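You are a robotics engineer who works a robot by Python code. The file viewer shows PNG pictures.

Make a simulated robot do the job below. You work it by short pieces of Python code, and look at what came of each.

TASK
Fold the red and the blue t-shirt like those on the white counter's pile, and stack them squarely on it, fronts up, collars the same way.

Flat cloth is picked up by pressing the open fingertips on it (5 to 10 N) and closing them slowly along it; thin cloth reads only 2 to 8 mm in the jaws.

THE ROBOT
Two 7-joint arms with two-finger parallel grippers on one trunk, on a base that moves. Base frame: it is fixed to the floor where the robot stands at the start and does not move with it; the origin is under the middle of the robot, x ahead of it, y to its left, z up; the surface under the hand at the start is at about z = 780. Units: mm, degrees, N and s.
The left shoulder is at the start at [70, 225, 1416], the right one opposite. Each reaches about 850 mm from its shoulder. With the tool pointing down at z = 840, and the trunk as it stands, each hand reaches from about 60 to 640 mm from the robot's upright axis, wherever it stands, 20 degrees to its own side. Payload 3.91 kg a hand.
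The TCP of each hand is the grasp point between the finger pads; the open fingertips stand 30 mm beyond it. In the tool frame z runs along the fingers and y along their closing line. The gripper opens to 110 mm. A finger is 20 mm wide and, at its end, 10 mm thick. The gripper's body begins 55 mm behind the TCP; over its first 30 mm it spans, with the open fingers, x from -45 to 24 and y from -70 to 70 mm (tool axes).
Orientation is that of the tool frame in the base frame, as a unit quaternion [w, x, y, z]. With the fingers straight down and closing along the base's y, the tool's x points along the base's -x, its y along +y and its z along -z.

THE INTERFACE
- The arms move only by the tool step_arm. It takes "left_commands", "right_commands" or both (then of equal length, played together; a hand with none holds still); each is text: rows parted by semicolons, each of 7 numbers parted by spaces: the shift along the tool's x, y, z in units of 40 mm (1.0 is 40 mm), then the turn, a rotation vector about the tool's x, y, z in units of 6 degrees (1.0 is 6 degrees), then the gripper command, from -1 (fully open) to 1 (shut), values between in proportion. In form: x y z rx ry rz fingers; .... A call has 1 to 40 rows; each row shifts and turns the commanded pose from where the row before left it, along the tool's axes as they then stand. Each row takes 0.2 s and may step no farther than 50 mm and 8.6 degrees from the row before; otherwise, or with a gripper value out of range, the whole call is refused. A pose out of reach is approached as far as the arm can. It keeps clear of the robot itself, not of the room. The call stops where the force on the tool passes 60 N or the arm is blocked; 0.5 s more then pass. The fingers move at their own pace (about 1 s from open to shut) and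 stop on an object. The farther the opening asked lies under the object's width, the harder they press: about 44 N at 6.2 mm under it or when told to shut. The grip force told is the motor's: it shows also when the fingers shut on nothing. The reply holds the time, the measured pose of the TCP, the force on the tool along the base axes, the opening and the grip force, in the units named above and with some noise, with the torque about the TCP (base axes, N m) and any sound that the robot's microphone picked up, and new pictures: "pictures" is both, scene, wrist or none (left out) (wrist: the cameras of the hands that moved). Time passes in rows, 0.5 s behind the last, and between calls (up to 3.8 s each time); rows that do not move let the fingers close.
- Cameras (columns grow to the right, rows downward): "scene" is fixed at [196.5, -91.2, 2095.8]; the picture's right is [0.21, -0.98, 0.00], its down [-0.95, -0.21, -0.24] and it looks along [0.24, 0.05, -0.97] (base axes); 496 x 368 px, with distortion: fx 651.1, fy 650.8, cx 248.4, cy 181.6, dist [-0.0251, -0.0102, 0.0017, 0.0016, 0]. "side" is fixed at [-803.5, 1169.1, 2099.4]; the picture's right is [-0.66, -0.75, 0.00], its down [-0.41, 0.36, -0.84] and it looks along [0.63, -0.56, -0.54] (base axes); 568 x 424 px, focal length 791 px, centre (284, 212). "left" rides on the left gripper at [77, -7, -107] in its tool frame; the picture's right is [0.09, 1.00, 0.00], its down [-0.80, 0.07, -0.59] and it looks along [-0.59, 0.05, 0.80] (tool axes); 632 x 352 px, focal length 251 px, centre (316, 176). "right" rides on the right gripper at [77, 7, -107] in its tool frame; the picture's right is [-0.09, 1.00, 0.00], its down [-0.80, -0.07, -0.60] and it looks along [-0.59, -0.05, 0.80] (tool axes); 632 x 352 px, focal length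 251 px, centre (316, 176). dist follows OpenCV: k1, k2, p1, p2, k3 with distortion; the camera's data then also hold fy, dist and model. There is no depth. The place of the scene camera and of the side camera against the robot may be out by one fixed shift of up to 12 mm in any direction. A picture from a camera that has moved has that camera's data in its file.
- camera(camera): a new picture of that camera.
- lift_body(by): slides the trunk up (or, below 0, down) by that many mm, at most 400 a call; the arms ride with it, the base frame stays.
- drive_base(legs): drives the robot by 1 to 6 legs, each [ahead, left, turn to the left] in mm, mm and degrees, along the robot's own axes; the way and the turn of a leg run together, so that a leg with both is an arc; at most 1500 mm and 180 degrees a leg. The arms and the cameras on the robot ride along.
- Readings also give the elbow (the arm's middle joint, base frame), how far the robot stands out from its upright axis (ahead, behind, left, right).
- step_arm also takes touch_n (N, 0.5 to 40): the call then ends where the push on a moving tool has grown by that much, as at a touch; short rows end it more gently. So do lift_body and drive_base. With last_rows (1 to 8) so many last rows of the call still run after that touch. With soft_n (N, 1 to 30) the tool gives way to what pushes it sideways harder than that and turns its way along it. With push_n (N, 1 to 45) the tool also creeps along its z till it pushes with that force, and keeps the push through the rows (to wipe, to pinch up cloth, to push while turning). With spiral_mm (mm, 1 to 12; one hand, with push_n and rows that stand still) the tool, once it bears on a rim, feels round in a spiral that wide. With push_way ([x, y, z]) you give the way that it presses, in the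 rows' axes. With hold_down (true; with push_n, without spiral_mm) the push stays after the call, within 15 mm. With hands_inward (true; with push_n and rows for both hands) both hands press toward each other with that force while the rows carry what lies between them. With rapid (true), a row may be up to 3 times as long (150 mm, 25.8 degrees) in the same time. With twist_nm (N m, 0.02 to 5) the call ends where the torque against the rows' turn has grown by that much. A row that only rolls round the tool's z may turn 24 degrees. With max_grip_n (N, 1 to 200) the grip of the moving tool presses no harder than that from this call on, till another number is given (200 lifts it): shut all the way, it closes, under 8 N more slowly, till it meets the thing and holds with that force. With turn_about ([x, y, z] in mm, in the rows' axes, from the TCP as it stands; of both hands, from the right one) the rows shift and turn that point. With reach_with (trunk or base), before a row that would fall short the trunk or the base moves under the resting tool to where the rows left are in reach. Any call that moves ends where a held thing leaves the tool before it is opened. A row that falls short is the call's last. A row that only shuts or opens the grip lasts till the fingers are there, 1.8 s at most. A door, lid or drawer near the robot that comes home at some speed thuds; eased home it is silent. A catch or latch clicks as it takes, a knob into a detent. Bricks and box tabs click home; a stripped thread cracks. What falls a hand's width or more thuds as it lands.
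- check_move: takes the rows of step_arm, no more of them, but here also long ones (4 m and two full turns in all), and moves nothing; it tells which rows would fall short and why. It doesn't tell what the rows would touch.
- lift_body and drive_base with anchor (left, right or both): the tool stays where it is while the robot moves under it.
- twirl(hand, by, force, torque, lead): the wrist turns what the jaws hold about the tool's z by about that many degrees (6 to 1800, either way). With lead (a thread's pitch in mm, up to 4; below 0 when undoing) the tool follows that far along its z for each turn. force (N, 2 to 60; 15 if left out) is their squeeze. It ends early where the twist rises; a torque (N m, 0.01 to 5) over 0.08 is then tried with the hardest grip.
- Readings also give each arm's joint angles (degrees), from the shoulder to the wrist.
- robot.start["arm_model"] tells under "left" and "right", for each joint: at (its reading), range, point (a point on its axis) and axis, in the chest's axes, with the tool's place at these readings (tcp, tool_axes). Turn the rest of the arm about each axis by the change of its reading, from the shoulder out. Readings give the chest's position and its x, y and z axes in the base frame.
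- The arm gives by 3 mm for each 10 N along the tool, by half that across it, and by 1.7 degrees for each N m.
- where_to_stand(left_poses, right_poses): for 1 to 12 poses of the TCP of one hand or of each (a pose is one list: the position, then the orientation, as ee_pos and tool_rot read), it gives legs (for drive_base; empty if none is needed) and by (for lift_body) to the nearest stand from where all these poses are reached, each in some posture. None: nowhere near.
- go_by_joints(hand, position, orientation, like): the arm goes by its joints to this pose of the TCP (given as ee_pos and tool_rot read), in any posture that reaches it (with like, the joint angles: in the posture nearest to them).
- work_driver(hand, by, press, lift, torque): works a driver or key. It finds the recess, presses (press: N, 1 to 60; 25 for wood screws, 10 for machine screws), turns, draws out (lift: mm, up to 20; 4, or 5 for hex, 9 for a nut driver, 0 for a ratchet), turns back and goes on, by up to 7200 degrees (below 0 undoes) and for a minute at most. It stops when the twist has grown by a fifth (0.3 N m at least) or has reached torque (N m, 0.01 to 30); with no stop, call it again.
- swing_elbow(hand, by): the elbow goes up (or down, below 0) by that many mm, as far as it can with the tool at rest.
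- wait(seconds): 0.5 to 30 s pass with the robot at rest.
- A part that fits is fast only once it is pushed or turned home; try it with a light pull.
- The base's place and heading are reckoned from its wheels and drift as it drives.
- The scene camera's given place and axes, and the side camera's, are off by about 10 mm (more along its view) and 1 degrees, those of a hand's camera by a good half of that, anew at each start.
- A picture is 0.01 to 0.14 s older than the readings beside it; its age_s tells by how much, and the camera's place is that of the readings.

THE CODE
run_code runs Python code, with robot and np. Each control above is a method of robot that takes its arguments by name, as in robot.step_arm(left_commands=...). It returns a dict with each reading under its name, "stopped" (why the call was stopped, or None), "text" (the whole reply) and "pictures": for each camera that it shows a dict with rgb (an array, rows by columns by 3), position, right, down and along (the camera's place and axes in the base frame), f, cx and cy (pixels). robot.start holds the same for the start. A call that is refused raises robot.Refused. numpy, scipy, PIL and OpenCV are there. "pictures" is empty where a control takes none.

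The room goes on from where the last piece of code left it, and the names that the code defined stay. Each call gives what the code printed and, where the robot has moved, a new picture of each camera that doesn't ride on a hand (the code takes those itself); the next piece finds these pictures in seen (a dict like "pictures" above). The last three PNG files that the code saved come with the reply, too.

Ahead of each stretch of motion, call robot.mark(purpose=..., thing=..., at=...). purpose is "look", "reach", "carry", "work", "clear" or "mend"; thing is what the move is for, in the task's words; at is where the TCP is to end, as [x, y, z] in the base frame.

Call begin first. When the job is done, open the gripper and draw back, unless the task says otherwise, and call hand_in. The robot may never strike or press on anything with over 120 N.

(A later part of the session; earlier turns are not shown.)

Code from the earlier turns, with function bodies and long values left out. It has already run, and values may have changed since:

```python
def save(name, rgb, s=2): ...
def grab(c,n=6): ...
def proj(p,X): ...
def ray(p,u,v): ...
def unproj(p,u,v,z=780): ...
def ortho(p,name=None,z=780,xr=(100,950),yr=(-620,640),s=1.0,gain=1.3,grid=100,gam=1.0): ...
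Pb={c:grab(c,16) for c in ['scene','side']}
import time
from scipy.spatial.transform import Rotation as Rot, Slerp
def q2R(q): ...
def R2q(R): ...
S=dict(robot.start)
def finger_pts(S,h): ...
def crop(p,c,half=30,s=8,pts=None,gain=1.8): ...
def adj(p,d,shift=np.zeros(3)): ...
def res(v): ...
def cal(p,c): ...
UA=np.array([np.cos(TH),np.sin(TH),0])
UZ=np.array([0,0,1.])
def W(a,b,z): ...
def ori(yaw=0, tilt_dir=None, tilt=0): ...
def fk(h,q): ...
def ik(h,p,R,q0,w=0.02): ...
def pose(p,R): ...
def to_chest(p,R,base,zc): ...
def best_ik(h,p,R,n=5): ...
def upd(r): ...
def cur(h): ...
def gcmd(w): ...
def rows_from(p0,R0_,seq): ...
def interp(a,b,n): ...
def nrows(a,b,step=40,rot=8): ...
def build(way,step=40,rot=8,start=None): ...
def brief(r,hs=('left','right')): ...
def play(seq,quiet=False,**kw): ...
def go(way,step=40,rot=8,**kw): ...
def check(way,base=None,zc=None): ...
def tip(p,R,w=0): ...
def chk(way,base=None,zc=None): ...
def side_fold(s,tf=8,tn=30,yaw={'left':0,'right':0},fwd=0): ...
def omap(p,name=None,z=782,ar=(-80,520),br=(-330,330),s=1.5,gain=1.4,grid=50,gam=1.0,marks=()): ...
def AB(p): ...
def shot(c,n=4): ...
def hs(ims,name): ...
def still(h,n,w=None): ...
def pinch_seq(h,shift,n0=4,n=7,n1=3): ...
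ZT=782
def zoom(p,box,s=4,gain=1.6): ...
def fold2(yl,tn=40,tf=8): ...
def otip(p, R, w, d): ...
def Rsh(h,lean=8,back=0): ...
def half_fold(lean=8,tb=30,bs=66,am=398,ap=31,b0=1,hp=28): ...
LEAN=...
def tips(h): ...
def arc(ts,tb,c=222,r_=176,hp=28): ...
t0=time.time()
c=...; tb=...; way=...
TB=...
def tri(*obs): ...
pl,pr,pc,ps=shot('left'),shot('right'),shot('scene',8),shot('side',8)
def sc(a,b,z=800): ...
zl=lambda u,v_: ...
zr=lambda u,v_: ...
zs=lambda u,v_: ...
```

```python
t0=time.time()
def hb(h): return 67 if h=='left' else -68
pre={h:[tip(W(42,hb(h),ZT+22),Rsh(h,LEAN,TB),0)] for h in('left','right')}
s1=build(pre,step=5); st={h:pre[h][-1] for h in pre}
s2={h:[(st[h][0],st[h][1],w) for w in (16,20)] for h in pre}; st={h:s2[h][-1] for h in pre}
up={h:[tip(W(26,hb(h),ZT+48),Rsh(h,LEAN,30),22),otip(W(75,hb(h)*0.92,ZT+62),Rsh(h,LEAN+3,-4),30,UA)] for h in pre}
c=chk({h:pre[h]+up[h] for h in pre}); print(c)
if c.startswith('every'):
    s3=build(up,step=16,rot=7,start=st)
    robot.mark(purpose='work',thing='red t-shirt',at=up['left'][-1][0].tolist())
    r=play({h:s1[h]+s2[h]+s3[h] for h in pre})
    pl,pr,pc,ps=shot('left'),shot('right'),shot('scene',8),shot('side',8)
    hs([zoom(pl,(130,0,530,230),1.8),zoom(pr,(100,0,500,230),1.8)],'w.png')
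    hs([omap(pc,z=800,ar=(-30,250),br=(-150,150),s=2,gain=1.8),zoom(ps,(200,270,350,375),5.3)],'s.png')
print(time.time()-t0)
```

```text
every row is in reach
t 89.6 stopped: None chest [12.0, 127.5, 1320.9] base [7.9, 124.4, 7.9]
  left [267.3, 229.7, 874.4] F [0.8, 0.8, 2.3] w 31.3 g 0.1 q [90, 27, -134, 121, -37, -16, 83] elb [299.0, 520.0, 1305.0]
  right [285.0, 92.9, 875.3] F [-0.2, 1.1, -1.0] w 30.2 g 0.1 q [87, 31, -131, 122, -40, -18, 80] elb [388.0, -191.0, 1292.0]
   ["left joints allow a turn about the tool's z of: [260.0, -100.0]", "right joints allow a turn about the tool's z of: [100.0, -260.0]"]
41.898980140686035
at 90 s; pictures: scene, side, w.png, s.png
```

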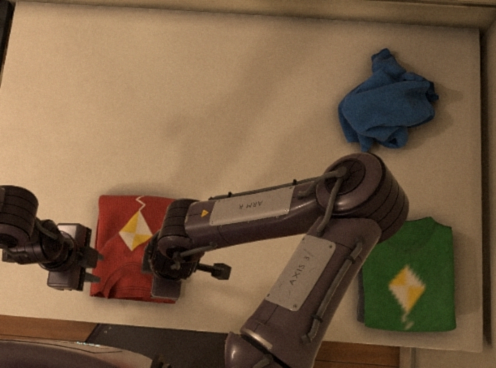

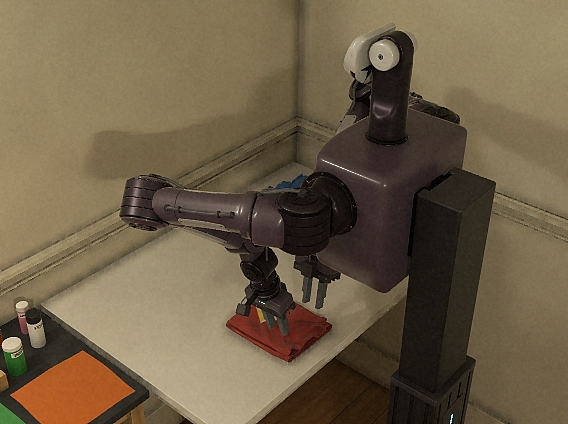

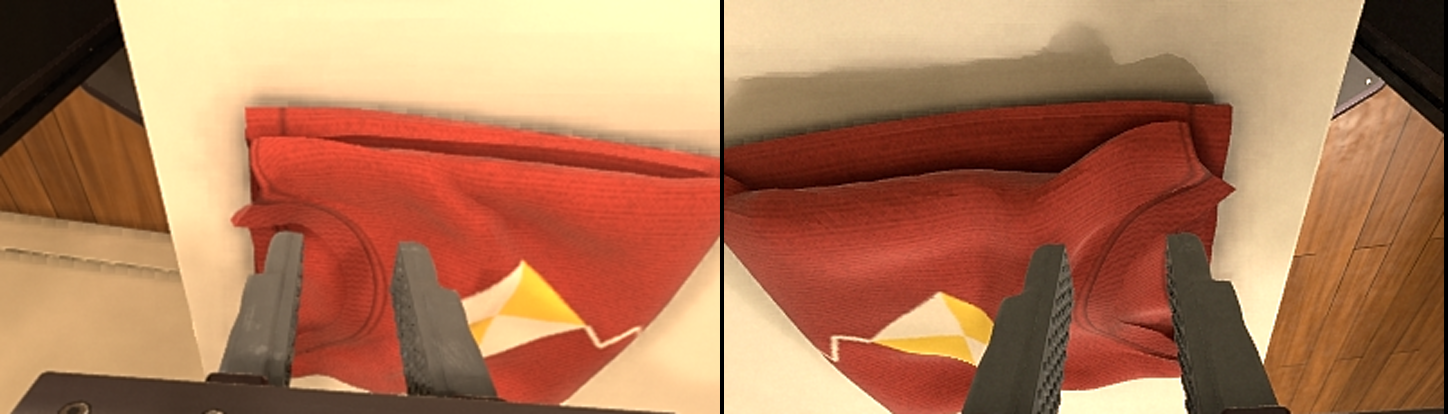

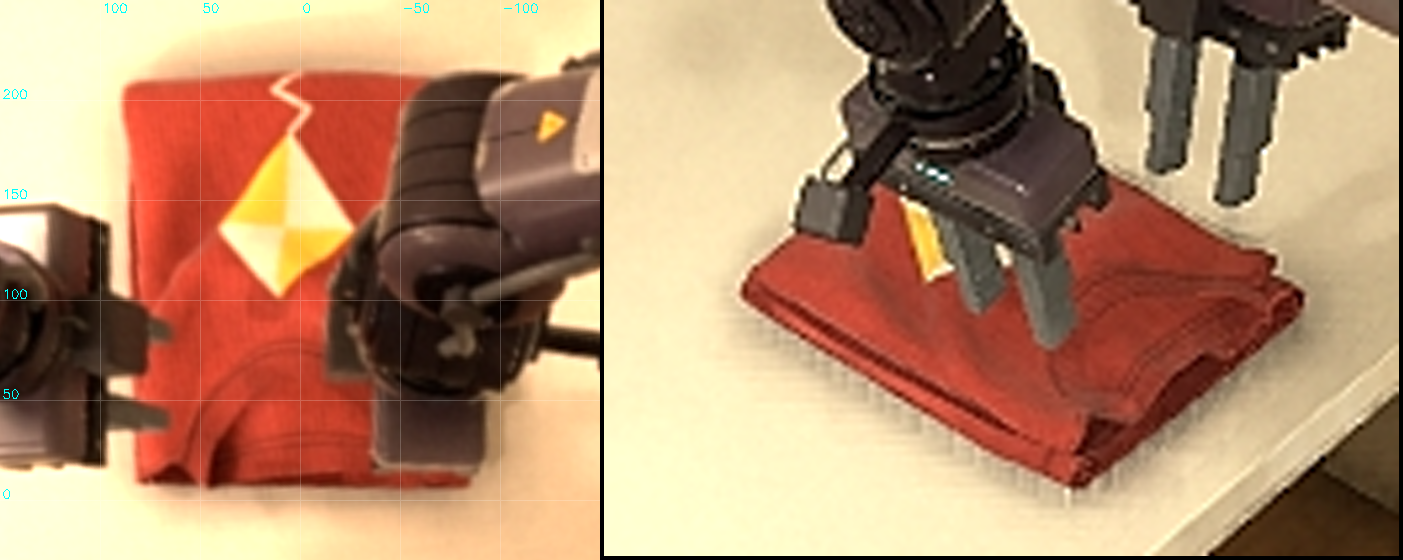

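```python
hs([omap(cal(Pb['scene'],'scene'),z=781,ar=(-100,720),br=(-760,-300),s=1.1,gain=1.7),omap(cal(Pb['scene'],'scene'),z=815,ar=(-60,260),br=(-700,-380),s=2.6,gain=1.9)],'m.png')
hs([zoom(cal(Pb['side'],'side'),(230,90,568,330),3.5)],'s.png')
print(S['stands out'])
```

```text
[420.0, 260.0, 420.0, 440.0]
at 90 s; pictures: m.png, s.png
```

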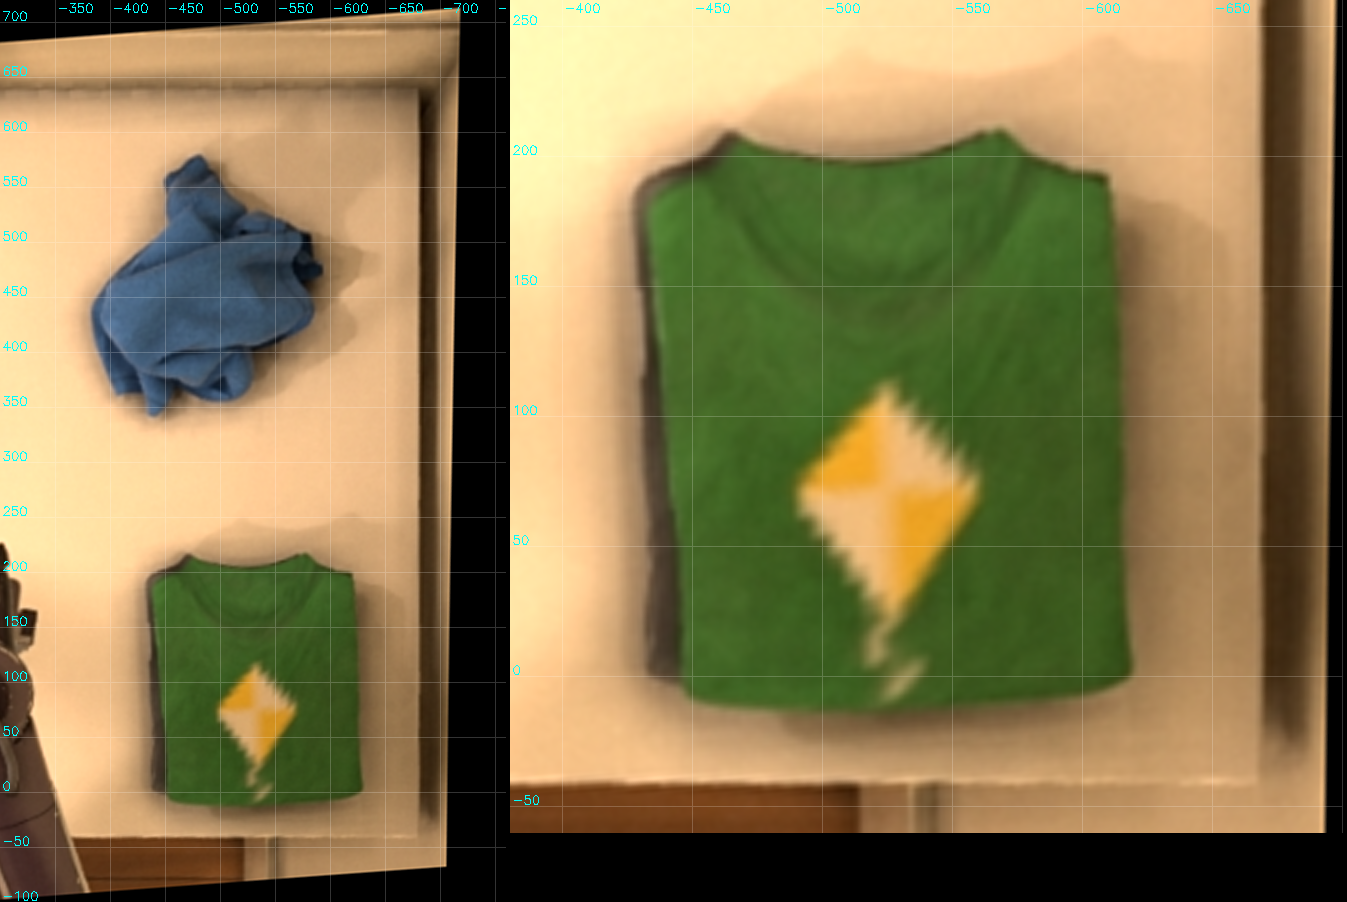

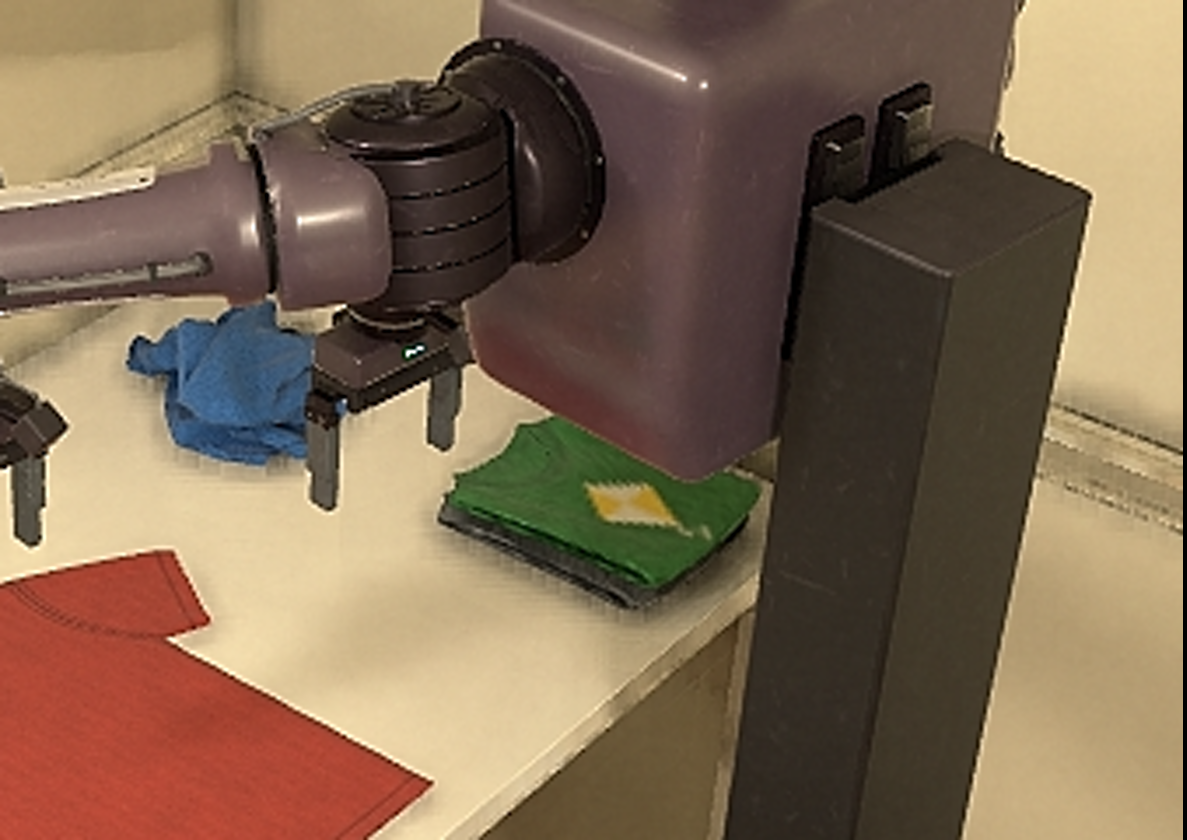

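```python
def Rax(yaw,dirdeg,lean): return ori(yaw,dirdeg,lean)
# hands along the packet's axis; psi = direction from collar end to fold end (base deg)
def pair(c,psi,d,z,lc=20,lf=20,w=0,zc_=0):
    u=np.array([np.cos(np.radians(psi)),np.sin(np.radians(psi)),0]); c=np.array([c[0],c[1],z])
    return {'left':tip(c-u*d/2+UZ*zc_,ori(psi-90,psi,lc),w),'right':tip(c+u*d/2,ori(psi-90,psi+180,lf),w)}
def merge(*ps): return {h:[p[h] for p in ps] for h in ps[0]}
c0=W(115,4,0)
app={'left':[tip(W(20,120,ZT+70),Rsh('left',LEAN),30),tip(W(10,60,ZT+70),ori(-82.3,7.7,5),30),tip(W(20,8,ZT+50),ori(-82.3,7.7,3),30)],
     'right':[tip(W(150,-70,ZT+75),ori(7.7+150),32),tip(W(200,-30,ZT+70),ori(7.7+215,187.7,7),32),tip(W(205,2,ZT+55),ori(-82.3,187.7,7),32)]}
for lc,lf in((2,7),(5,10),(3,15),(8,12)):
    g0={'left':tip(W(29,8,ZT+5),ori(-82.3,7.7,lc),30),'right':tip(W(203,2,ZT+2),ori(-82.3,187.7,lf),32)}
    g1=pair(c0,7.7,143,ZT+5,lc,lf)
    rot=[pair(c0+0.0*UA,7.7-a_,143,ZT+110,20,20) for a_ in (0,35,70,105,140)]
    w=merge(g0,g1,*rot); print(lc,lf,chk({h:app[h]+w[h] for h in w}))
```

```text
2 7 left hand would fall short: row 6, 7 (row 6: the arm would meet the robot's body; short by 11.0 mm and 2.0 degrees
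5 10 left hand would fall short: row 6, 7 (row 6: the arm would meet the robot's body; short by 11.0 mm and 2.0 degrees
3 15 left hand would fall short: row 6, 7 (row 6: the arm would meet the robot's body; short by 11.0 mm and 2.0 degrees
8 12 left hand would fall short: row 6, 7 (row 6: the arm would meet the robot's body; short by 14.0 mm and 2.0 degrees
at 90 s; pictures: scene, side
```

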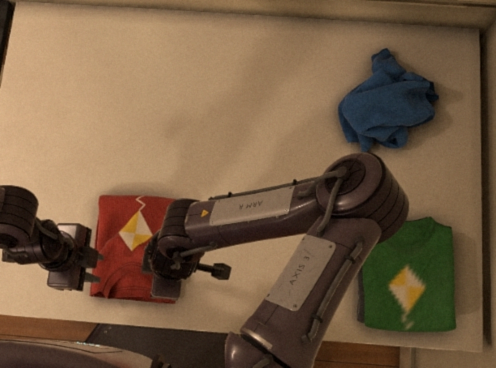

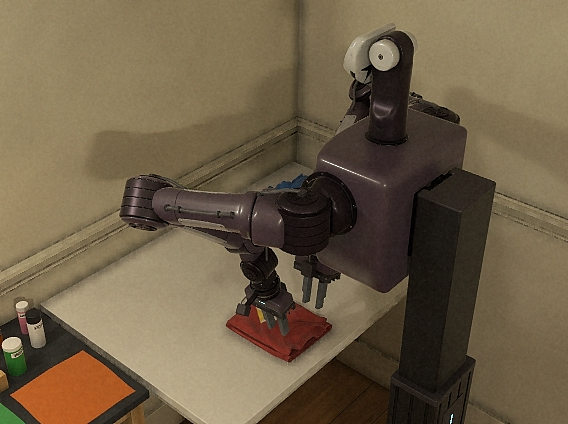

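```python
t0=time.time()
B2=(*W(-160,-130,0)[:2],7.7-62)
g0={'left':tip(W(29,8,ZT+5),ori(-82.3,7.7,2),30),'right':tip(W(203,2,ZT+2),ori(-82.3,187.7,7),32)}
g1=pair(c0,7.7,143,ZT+5,2,7)
rot=[pair(W(a_,b_,0),7.7-an,143,ZT+z_,l_,l_) for a_,b_,an,z_,l_ in ((125,4,0,50,10),(175,10,20,110,16),(220,25,60,125,18),(253,41,116,125,18))]
w=merge(g0,g1,*rot); c=chk({h:app[h]+w[h] for h in w}); print(c)
if c.startswith('every'):
    robot.mark(purpose='reach',thing='red t-shirt',at=g0['left'][0].tolist())
    r=go(app)
    pl,pr=shot('left'),shot('right')
    hs([omap(pl,z=790,ar=(-50,150),br=(-100,120),s=3,marks=[(14,8),(44,8)]),omap(pr,z=795,ar=(100,300),br=(-100,120),s=3,marks=[(187,2),(219,2)])],'m.png')
    hs([zoom(pl,(130,0,530,230),1.8),zoom(pr,(100,0,500,230),1.8)],'w.png')
print(time.time()-t0)
```

```text
every row is in reach
t 94.8 stopped: None chest [12.7, 127.9, 1320.0] base [7.9, 124.4, 7.9]
  left [235.7, 166.3, 862.4] F [-1.0, 1.4, 1.5] w 31.3 g 0.1 q [72, 7, -118, 114, -70, -32, 106] elb [322.0, 419.0, 1218.0]
  right [426.4, 184.7, 866.6] F [-1.7, -1.5, 0.7] w 30.2 g 0.0 q [90, 1, -129, 82, -52, 12, -97] elb [404.0, -33.0, 1308.0]
   ["left joints allow a turn about the tool's z of: [200.0, -70.0]", "right joints allow a turn about the tool's z of: [290.0, -90.0]"]
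6.263620376586914
at 95 s; pictures: scene, side, m.png, w.png
```

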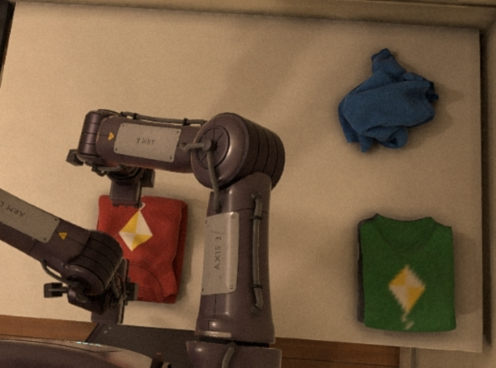

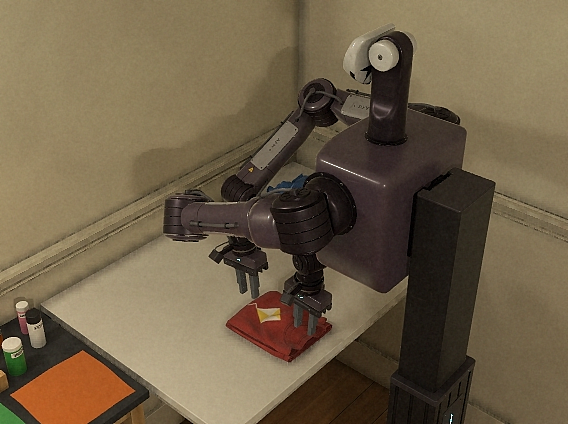

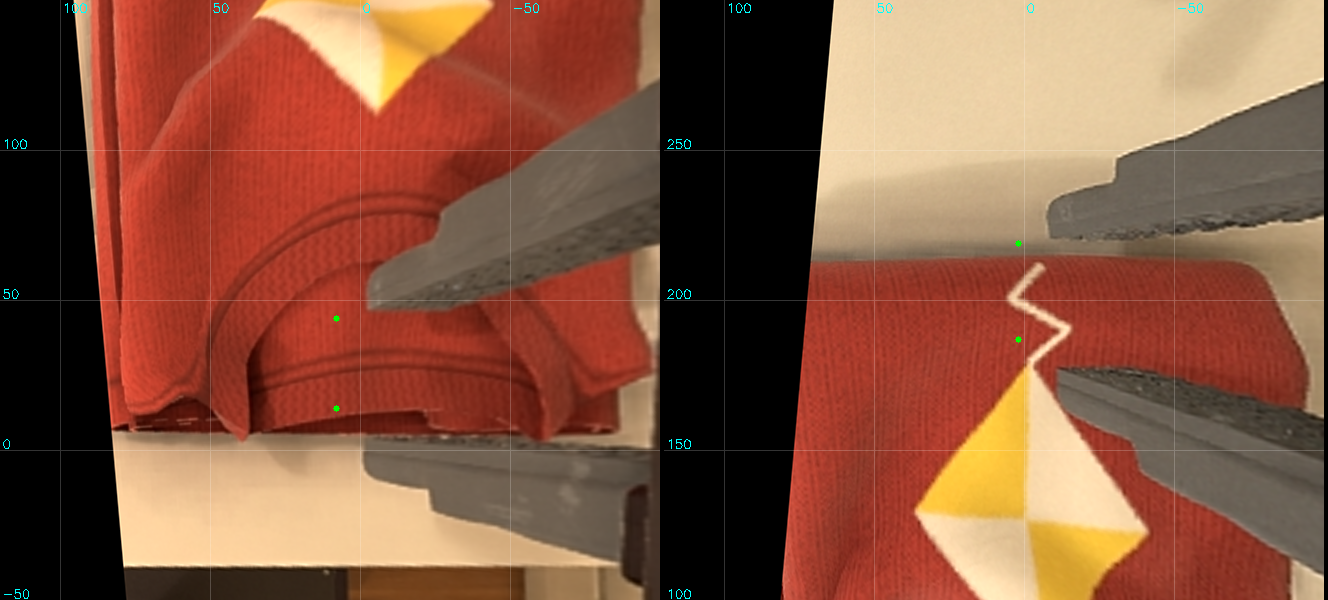

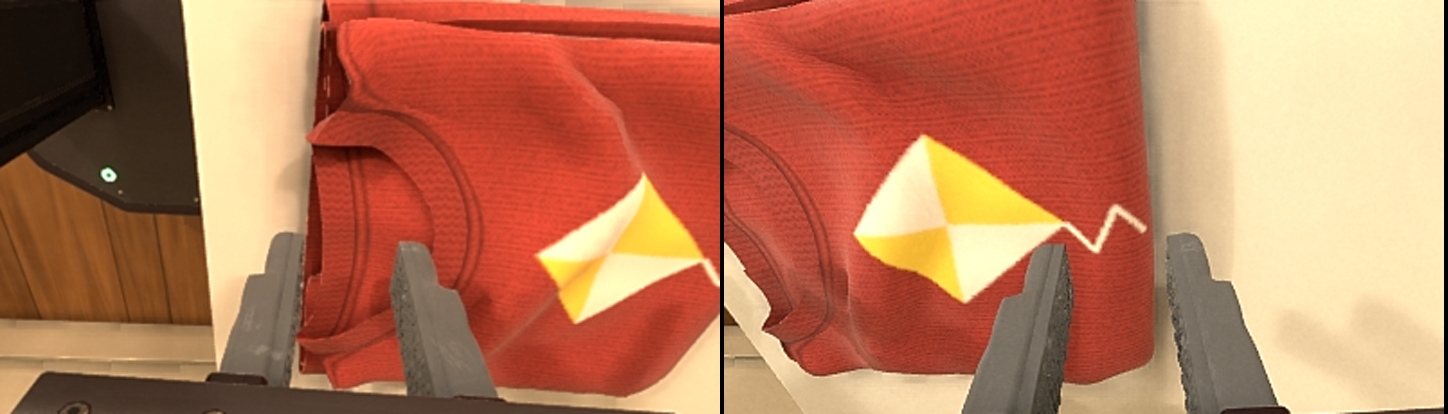

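```python
t0=time.time()
robot.mark(purpose='reach',thing='red t-shirt',at=W(42,3,815).tolist())
way={'left':[tip(W(28,3,789),ori(-82.3,7.7,2),30)],'right':[tip(W(202,0,787),ori(-82.3,187.7,6),32)]}
r=go(way,step=16,quiet=True); brief(r)
r=play({'left':pinch_seq('left',12*UA,n0=4,n=6,n1=5),'right':pinch_seq('right',-13*UA,n0=4,n=6,n1=5)},push_n=8)
pl,pr=shot('left'),shot('right')
hs([zoom(pl,(130,0,530,230),1.8),zoom(pr,(100,0,500,230),1.8)],'w.png')
hs([omap(shot('scene'),z=800,ar=(-30,250),br=(-150,150),s=2,gain=1.8),zoom(shot('side'),(200,270,350,375),5.3)],'s.png')
print(tips('left'),tips('right'),time.time()-t0)
```

```text
t 96.2 stopped: None chest [12.5, 127.9, 1320.5] base [7.9, 124.4, 7.9]
  left [244.8, 160.8, 818.5] F [-0.7, 0.5, 2.5] w 28.1 g 0.2 q [68, 6, -121, 104, -63, -31, 97] elb [315.0, 413.0, 1198.0]
  right [421.3, 181.8, 817.4] F [0.0, 1.7, 1.8] w 30.2 g 0.6 q [82, 0, -129, 76, -51, 7, -101] elb [398.0, -31.0, 1266.0]
   ["left joints allow a turn about the tool's z of: [290.0, -90.0]", "right joints allow a turn about the tool's z of: [300.0, -80.0]"]
t 99.4 stopped: None chest [11.4, 127.6, 1320.6] base [7.9, 124.4, 7.9]
  left [256.3, 161.6, 815.0] F [-2.8, 0.0, 8.0] w 2.2 g 44.0 q [68, 7, -120, 102, -62, -30, 95] elb [315.0, 415.0, 1199.0]
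  right [408.8, 181.0, 814.6] F [4.1, 0.3, 8.4] w 6.8 g 12.3 q [82, 1, -129, 78, -51, 5, -100] elb [398.0, -34.0, 1264.0]
   ["left joints allow a turn about the tool's z of: [290.0, -100.0]", "right joints allow a turn about the tool's z of: [300.0, -80.0]"]
[ 39.1   2.3 785. ] [189.1   1.1 784.8] 35.57078313827515
at 99 s; pictures: scene, side, w.png, s.png
```

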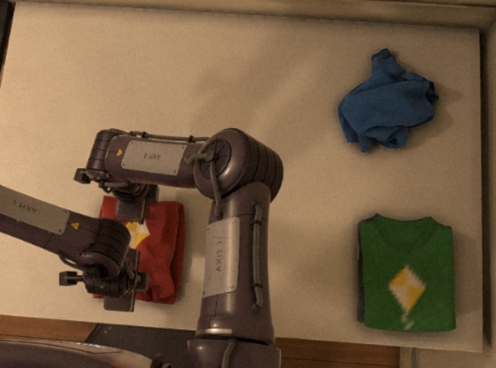

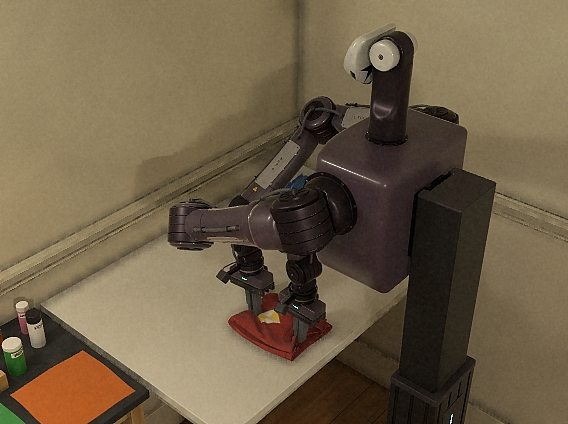

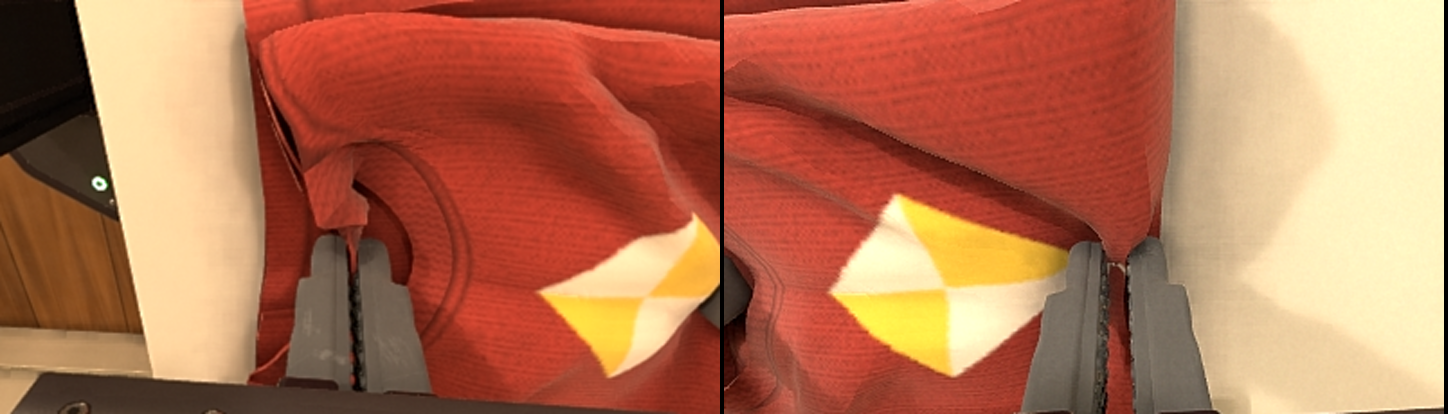

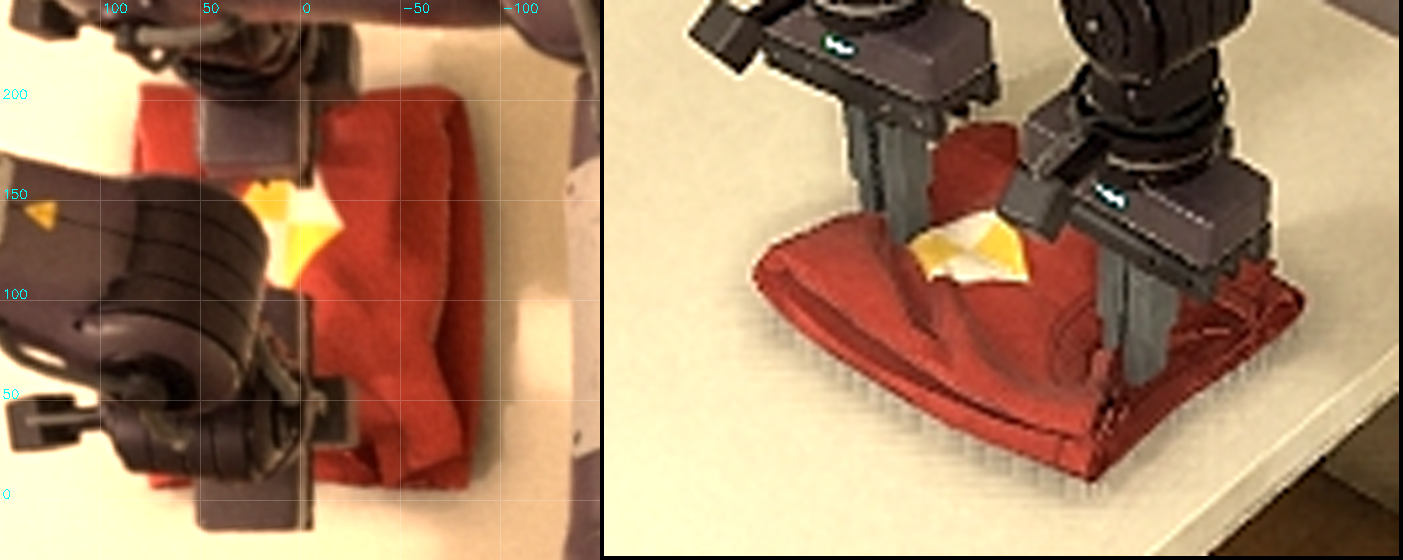

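```python
t0=time.time()
def itip(p,R,w,d):
    # pose that puts the pad edge of the finger lying toward direction d at p
    y=R.apply([0,1,0]); y=y*np.sign(y@d); return (np.array(p)-y*(w/2)-R.apply([0,0,30]),R,w)
def scoop(h,yaw,dirdeg,w0,dh,n0=3,n=7,n1=4,wend=8):
    # inner pad edge stays; the outer fingertip slides along the table
    d=np.array([np.cos(np.radians(dirdeg)),np.sin(np.radians(dirdeg)),0])
    p,R=cur(h); y=R.apply([0,1,0]); y=y*np.sign(y@d); P_=p+y*w0/2+R.apply([0,0,30])
    out=[(p,R,w0)]*n0
    for k in range(1,n+1):
        w=w0*(1-k/n); we=max(w,wend); lam=np.degrees(np.arcsin(dh/(we+8)))
        q=itip(P_,ori(yaw,dirdeg,lam),we,d); out.append((q[0],q[1],w))
    return out+[out[-1]]*n1
robot.mark(purpose='mend',thing='red t-shirt',at=W(36,3,815).tolist())
Rl=ori(-82.3,7.7,5.9)
way={'left':[itip(W(40,2,793),ori(-82.3,7.7,3),10,UA),itip(W(42,2,796),Rl,38,UA),itip(W(42,2,795),Rl,38,UA),itip(W(42,2,787),Rl,38,UA)]}
seq=build(way,step=4); seq['left']=seq['left'][:3]+[seq['left'][2]]*0+seq['left'][3:]
r=play(seq,pictures='wrist'); a=zoom(shot('left'),(130,0,530,230),1.8)
r=play({'left':scoop('left',-82.3,7.7,38,4.5)},push_n=8)
hs([a,zoom(shot('left'),(130,0,530,230),1.8)],'w.png')
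hs([zoom(shot('side'),(200,270,350,375),5.3)],'s.png')
print(tips('left'),tips('right'),r['right_width'],r['right_grip_force'],time.time()-t0)
```

```text
t 101.7 stopped: None chest [12.0, 127.7, 1320.6] base [7.9, 124.4, 7.9]
  left [238.9, 159.5, 813.6] F [0.3, 0.4, 4.2] w 38.5 g 0.7 q [66, 5, -122, 105, -64, -38, 100] elb [312.0, 406.0, 1190.0]
   ["left joints allow a turn about the tool's z of: [140.0, -290.0]"]
t 106.1 stopped: None chest [11.2, 127.7, 1320.6] base [7.9, 124.4, 7.9]
  left [249.0, 160.7, 812.8] F [-1.0, 1.5, 7.9] w 4.3 g 44.0 q [65, 1, -125, 105, -67, -49, 106] elb [311.0, 387.0, 1182.0]
   ["left joints allow a turn about the tool's z of: [100.0, -280.0]"]
[ 39.5   2.3 784. ] [188.9   1.  784.8] 6.8 12.9 53.54435467720032
at 106 s; pictures: scene, side, w.png, s.png
```

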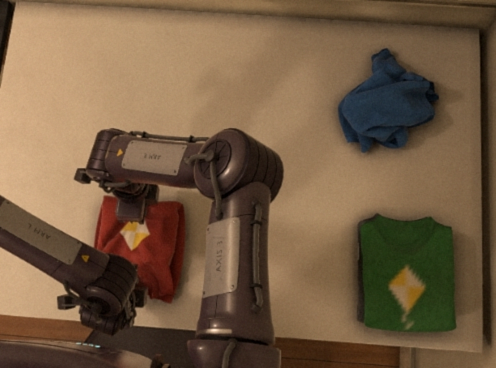

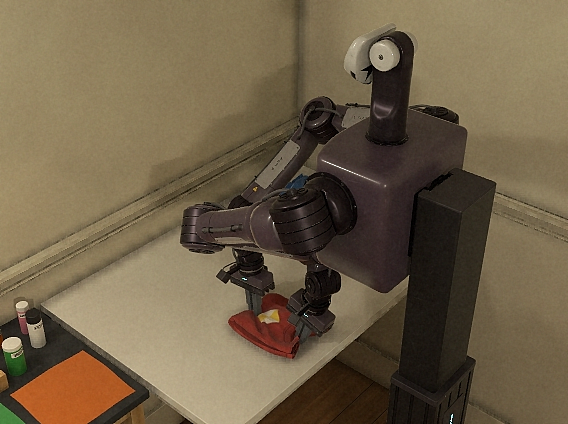

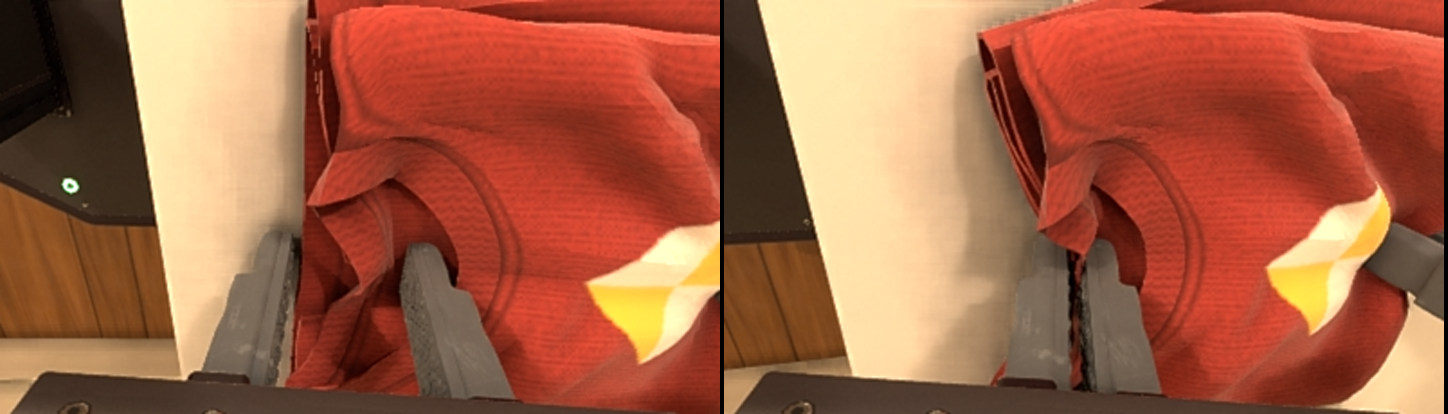

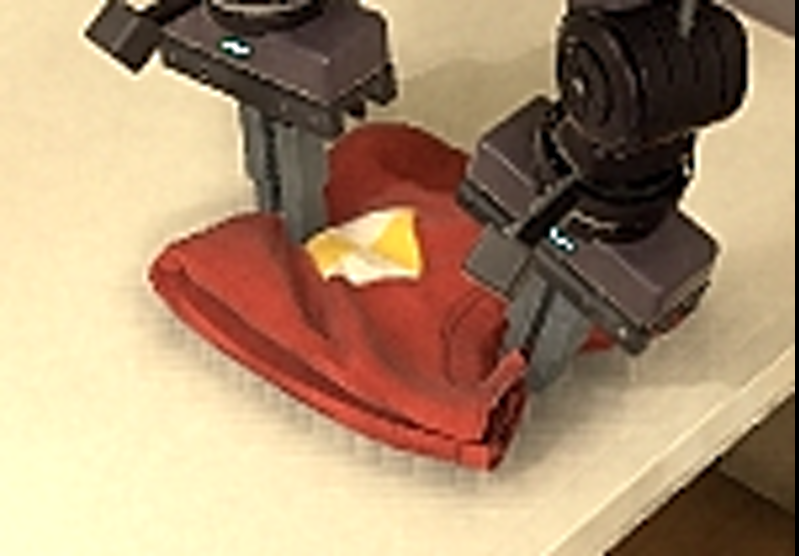

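```python
t0=time.time()
D=151
rot=[pair(W(a_,b_,0),7.7-an,D,ZT+z_,l1,l2) for a_,b_,an,z_,l1,l2 in ((120,2,0,40,16,12),(170,8,15,100,18,18),(220,25,60,125,20,20),(253,41,116,125,20,20))]
w=merge(*rot); c=chk(w); print(c)
robot.mark(purpose='carry',thing='red t-shirt',at=W(170,-520,860).tolist())
r=go(merge(*rot[:2]),step=22,rot=6)
hs([zoom(shot(h),(100,0,530,260),1.7) for h in('left','right')],'w.png')
hs([zoom(shot('side'),(190,220,350,375),5.3)],'s.png')
print(tips('left'),tips('right'),time.time()-t0)
```

```text
every row is in reach
t 108.2 stopped: None chest [13.2, 128.0, 1319.7] base [7.9, 124.4, 7.9]
  left [302.7, 196.2, 907.5] F [-0.8, 0.4, -0.7] w 4.3 g 44.0 q [81, 15, -118, 122, -67, -41, 89] elb [324.0, 460.0, 1265.0]
  right [468.8, 173.5, 907.4] F [0.2, 1.1, -2.2] w 5.8 g 8.6 q [89, 5, -122, 70, -62, 27, -98] elb [406.0, -54.0, 1305.0]
   ["left joints allow a turn about the tool's z of: [210.0, -90.0]", "right joints allow a turn about the tool's z of: [280.0, -90.0]"]
[ 97.8  27.8 878.9] [241.6 -12.2 878.9] 22.33213973045349
at 108 s; pictures: scene, side, w.png, s.png
```

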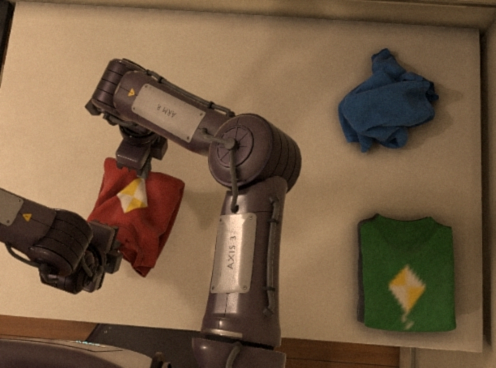

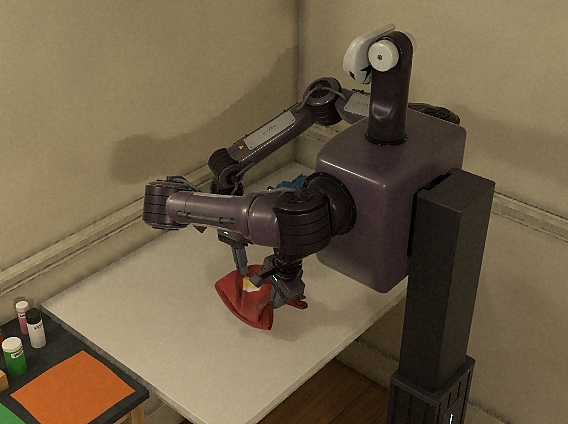

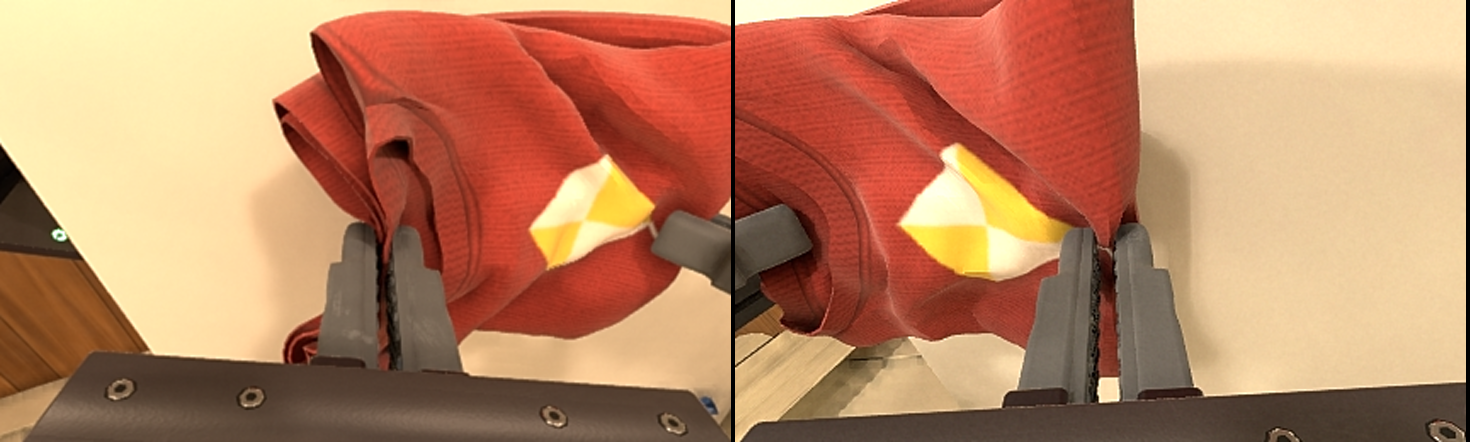

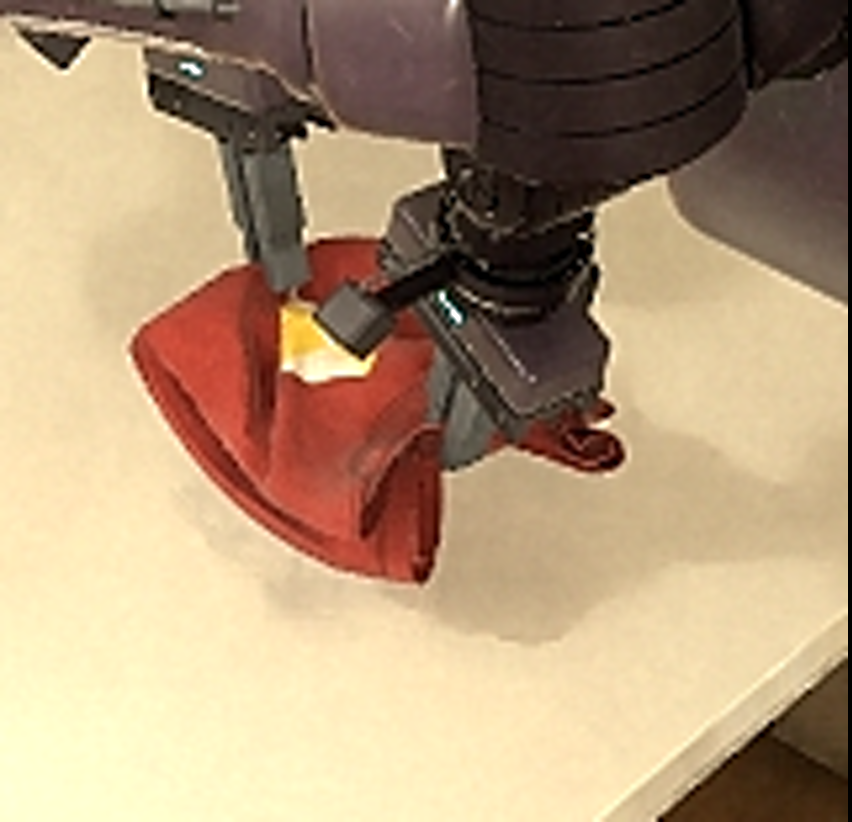

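```python
t0=time.time()
robot.mark(purpose='carry',thing='red t-shirt',at=W(170,-520,860).tolist())
r=go(merge(*rot[2:]),step=25,rot=6,max_grip_n=40)
hs([zoom(shot(h),(100,0,530,260),1.7) for h in('left','right')],'w.png')
hs([zoom(shot('side'),(150,190,350,350),5)],'s.png')
print(tips('left'),tips('right'),time.time()-t0)
```

```text
t 112.4 stopped: None chest [13.4, 127.9, 1320.1] base [7.9, 124.4, 7.9]
  left [491.4, 309.2, 935.8] F [-1.6, 1.2, 1.0] w 3.6 g 44.0 q [96, 28, -126, 84, -46, 25, -57] elb [297.0, 524.0, 1338.0]
  right [436.4, 147.0, 935.0] F [1.1, -0.1, -0.2] w 5.4 g 6.9 q [75, 37, -100, 109, -55, -19, 0] elb [370.0, -217.0, 1254.0]
   ["left joints allow a turn about the tool's z of: [130.0, -250.0]", "right joints allow a turn about the tool's z of: [180.0, -190.0]"]
[286.7 107.8 907.6] [219.4 -27.2 906.8] 40.739834785461426
at 113 s; pictures: scene, side, w.png, s.png
```

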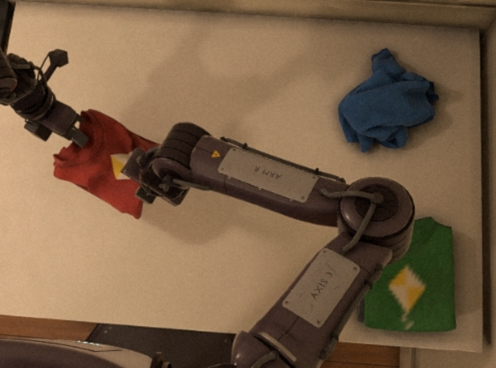

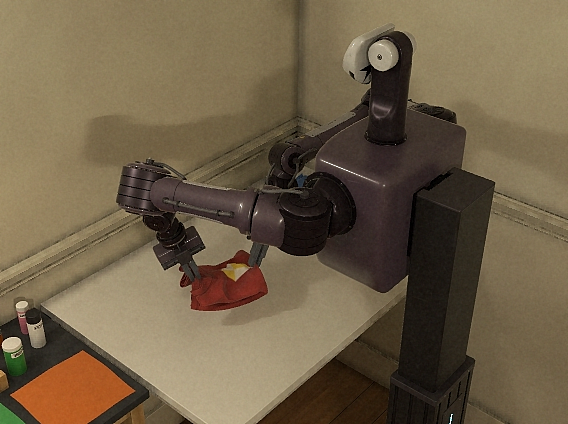

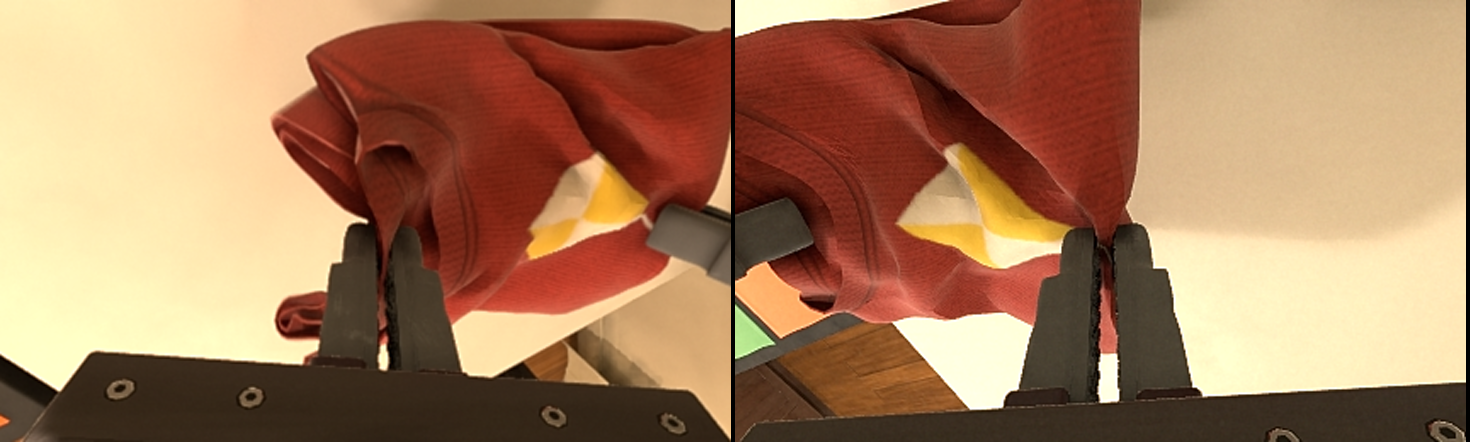

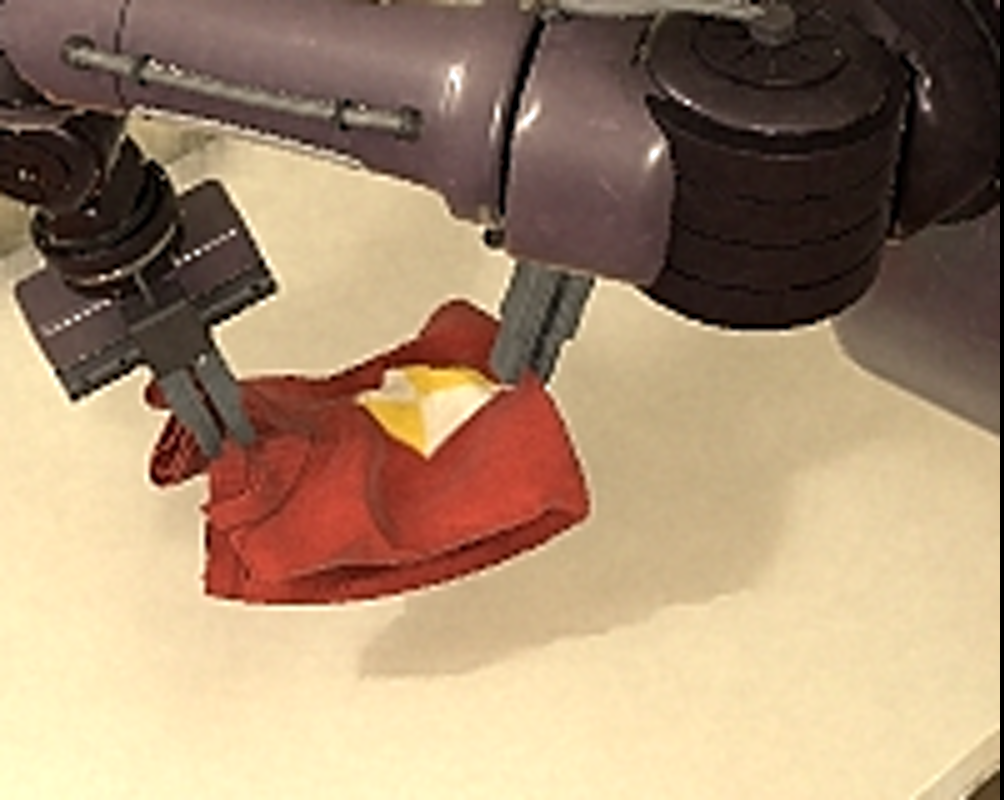

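```python
t0=time.time()
def leg_to(B):
    x,y,hd=S['robot x, y, heading']; dth=(B[2]-hd+180)%360-180; half=np.radians(dth)/2
    d=Rot.from_euler('z',-(hd+dth/2),degrees=True).apply([B[0]-x,B[1]-y,0])/(np.sinc(half/np.pi))
    return [float(d[0]),float(d[1]),float(dth)]
robot.mark(purpose='carry',thing='red t-shirt',at=W(170,-520,860).tolist())
r=go({h:[(cur(h)[0]+25*UZ,cur(h)[1],0)] for h in('left','right')},quiet=True)
lg=leg_to(B2); print(lg)
r=upd(robot.drive_base(legs=[lg])); brief(r)
pl,pr,pc,ps=shot('left'),shot('right'),shot('scene',6),shot('side')
hs([zoom(p,(0,0,632,300),1.2) for p in(pl,pr)],'w.png')
hs([omap(p,z=815,ar=(-80,280),br=(-700,-340),s=1.4,gain=1.8) for p in (pc,pl,pr)],'m.png')
print(tips('left'),tips('right'),time.time()-t0)
```

```text
[117.01487128762093, -87.46127649416722, -62.19999999999999]
t 117.3 stopped: None chest [77.3, 0.8, 1320.0] base [73.3, 8.4, -56.0]
  left [451.3, -347.2, 960.5] F [0.7, 0.6, 1.9] w 3.6 g 44.1 q [99, 30, -125, 86, -49, 26, -56] elb [561.0, -70.0, 1352.0]
  right [282.3, -369.5, 960.1] F [0.4, 0.7, 0.6] w 5.0 g 5.5 q [78, 38, -97, 111, -59, -17, 3] elb [-75.0, -472.0, 1265.0]
[ 153.3 -528.1  932.2] [   3.2 -527.6  931.9] 39.690492153167725
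at 118 s; pictures: scene, side, w.png, m.png
```

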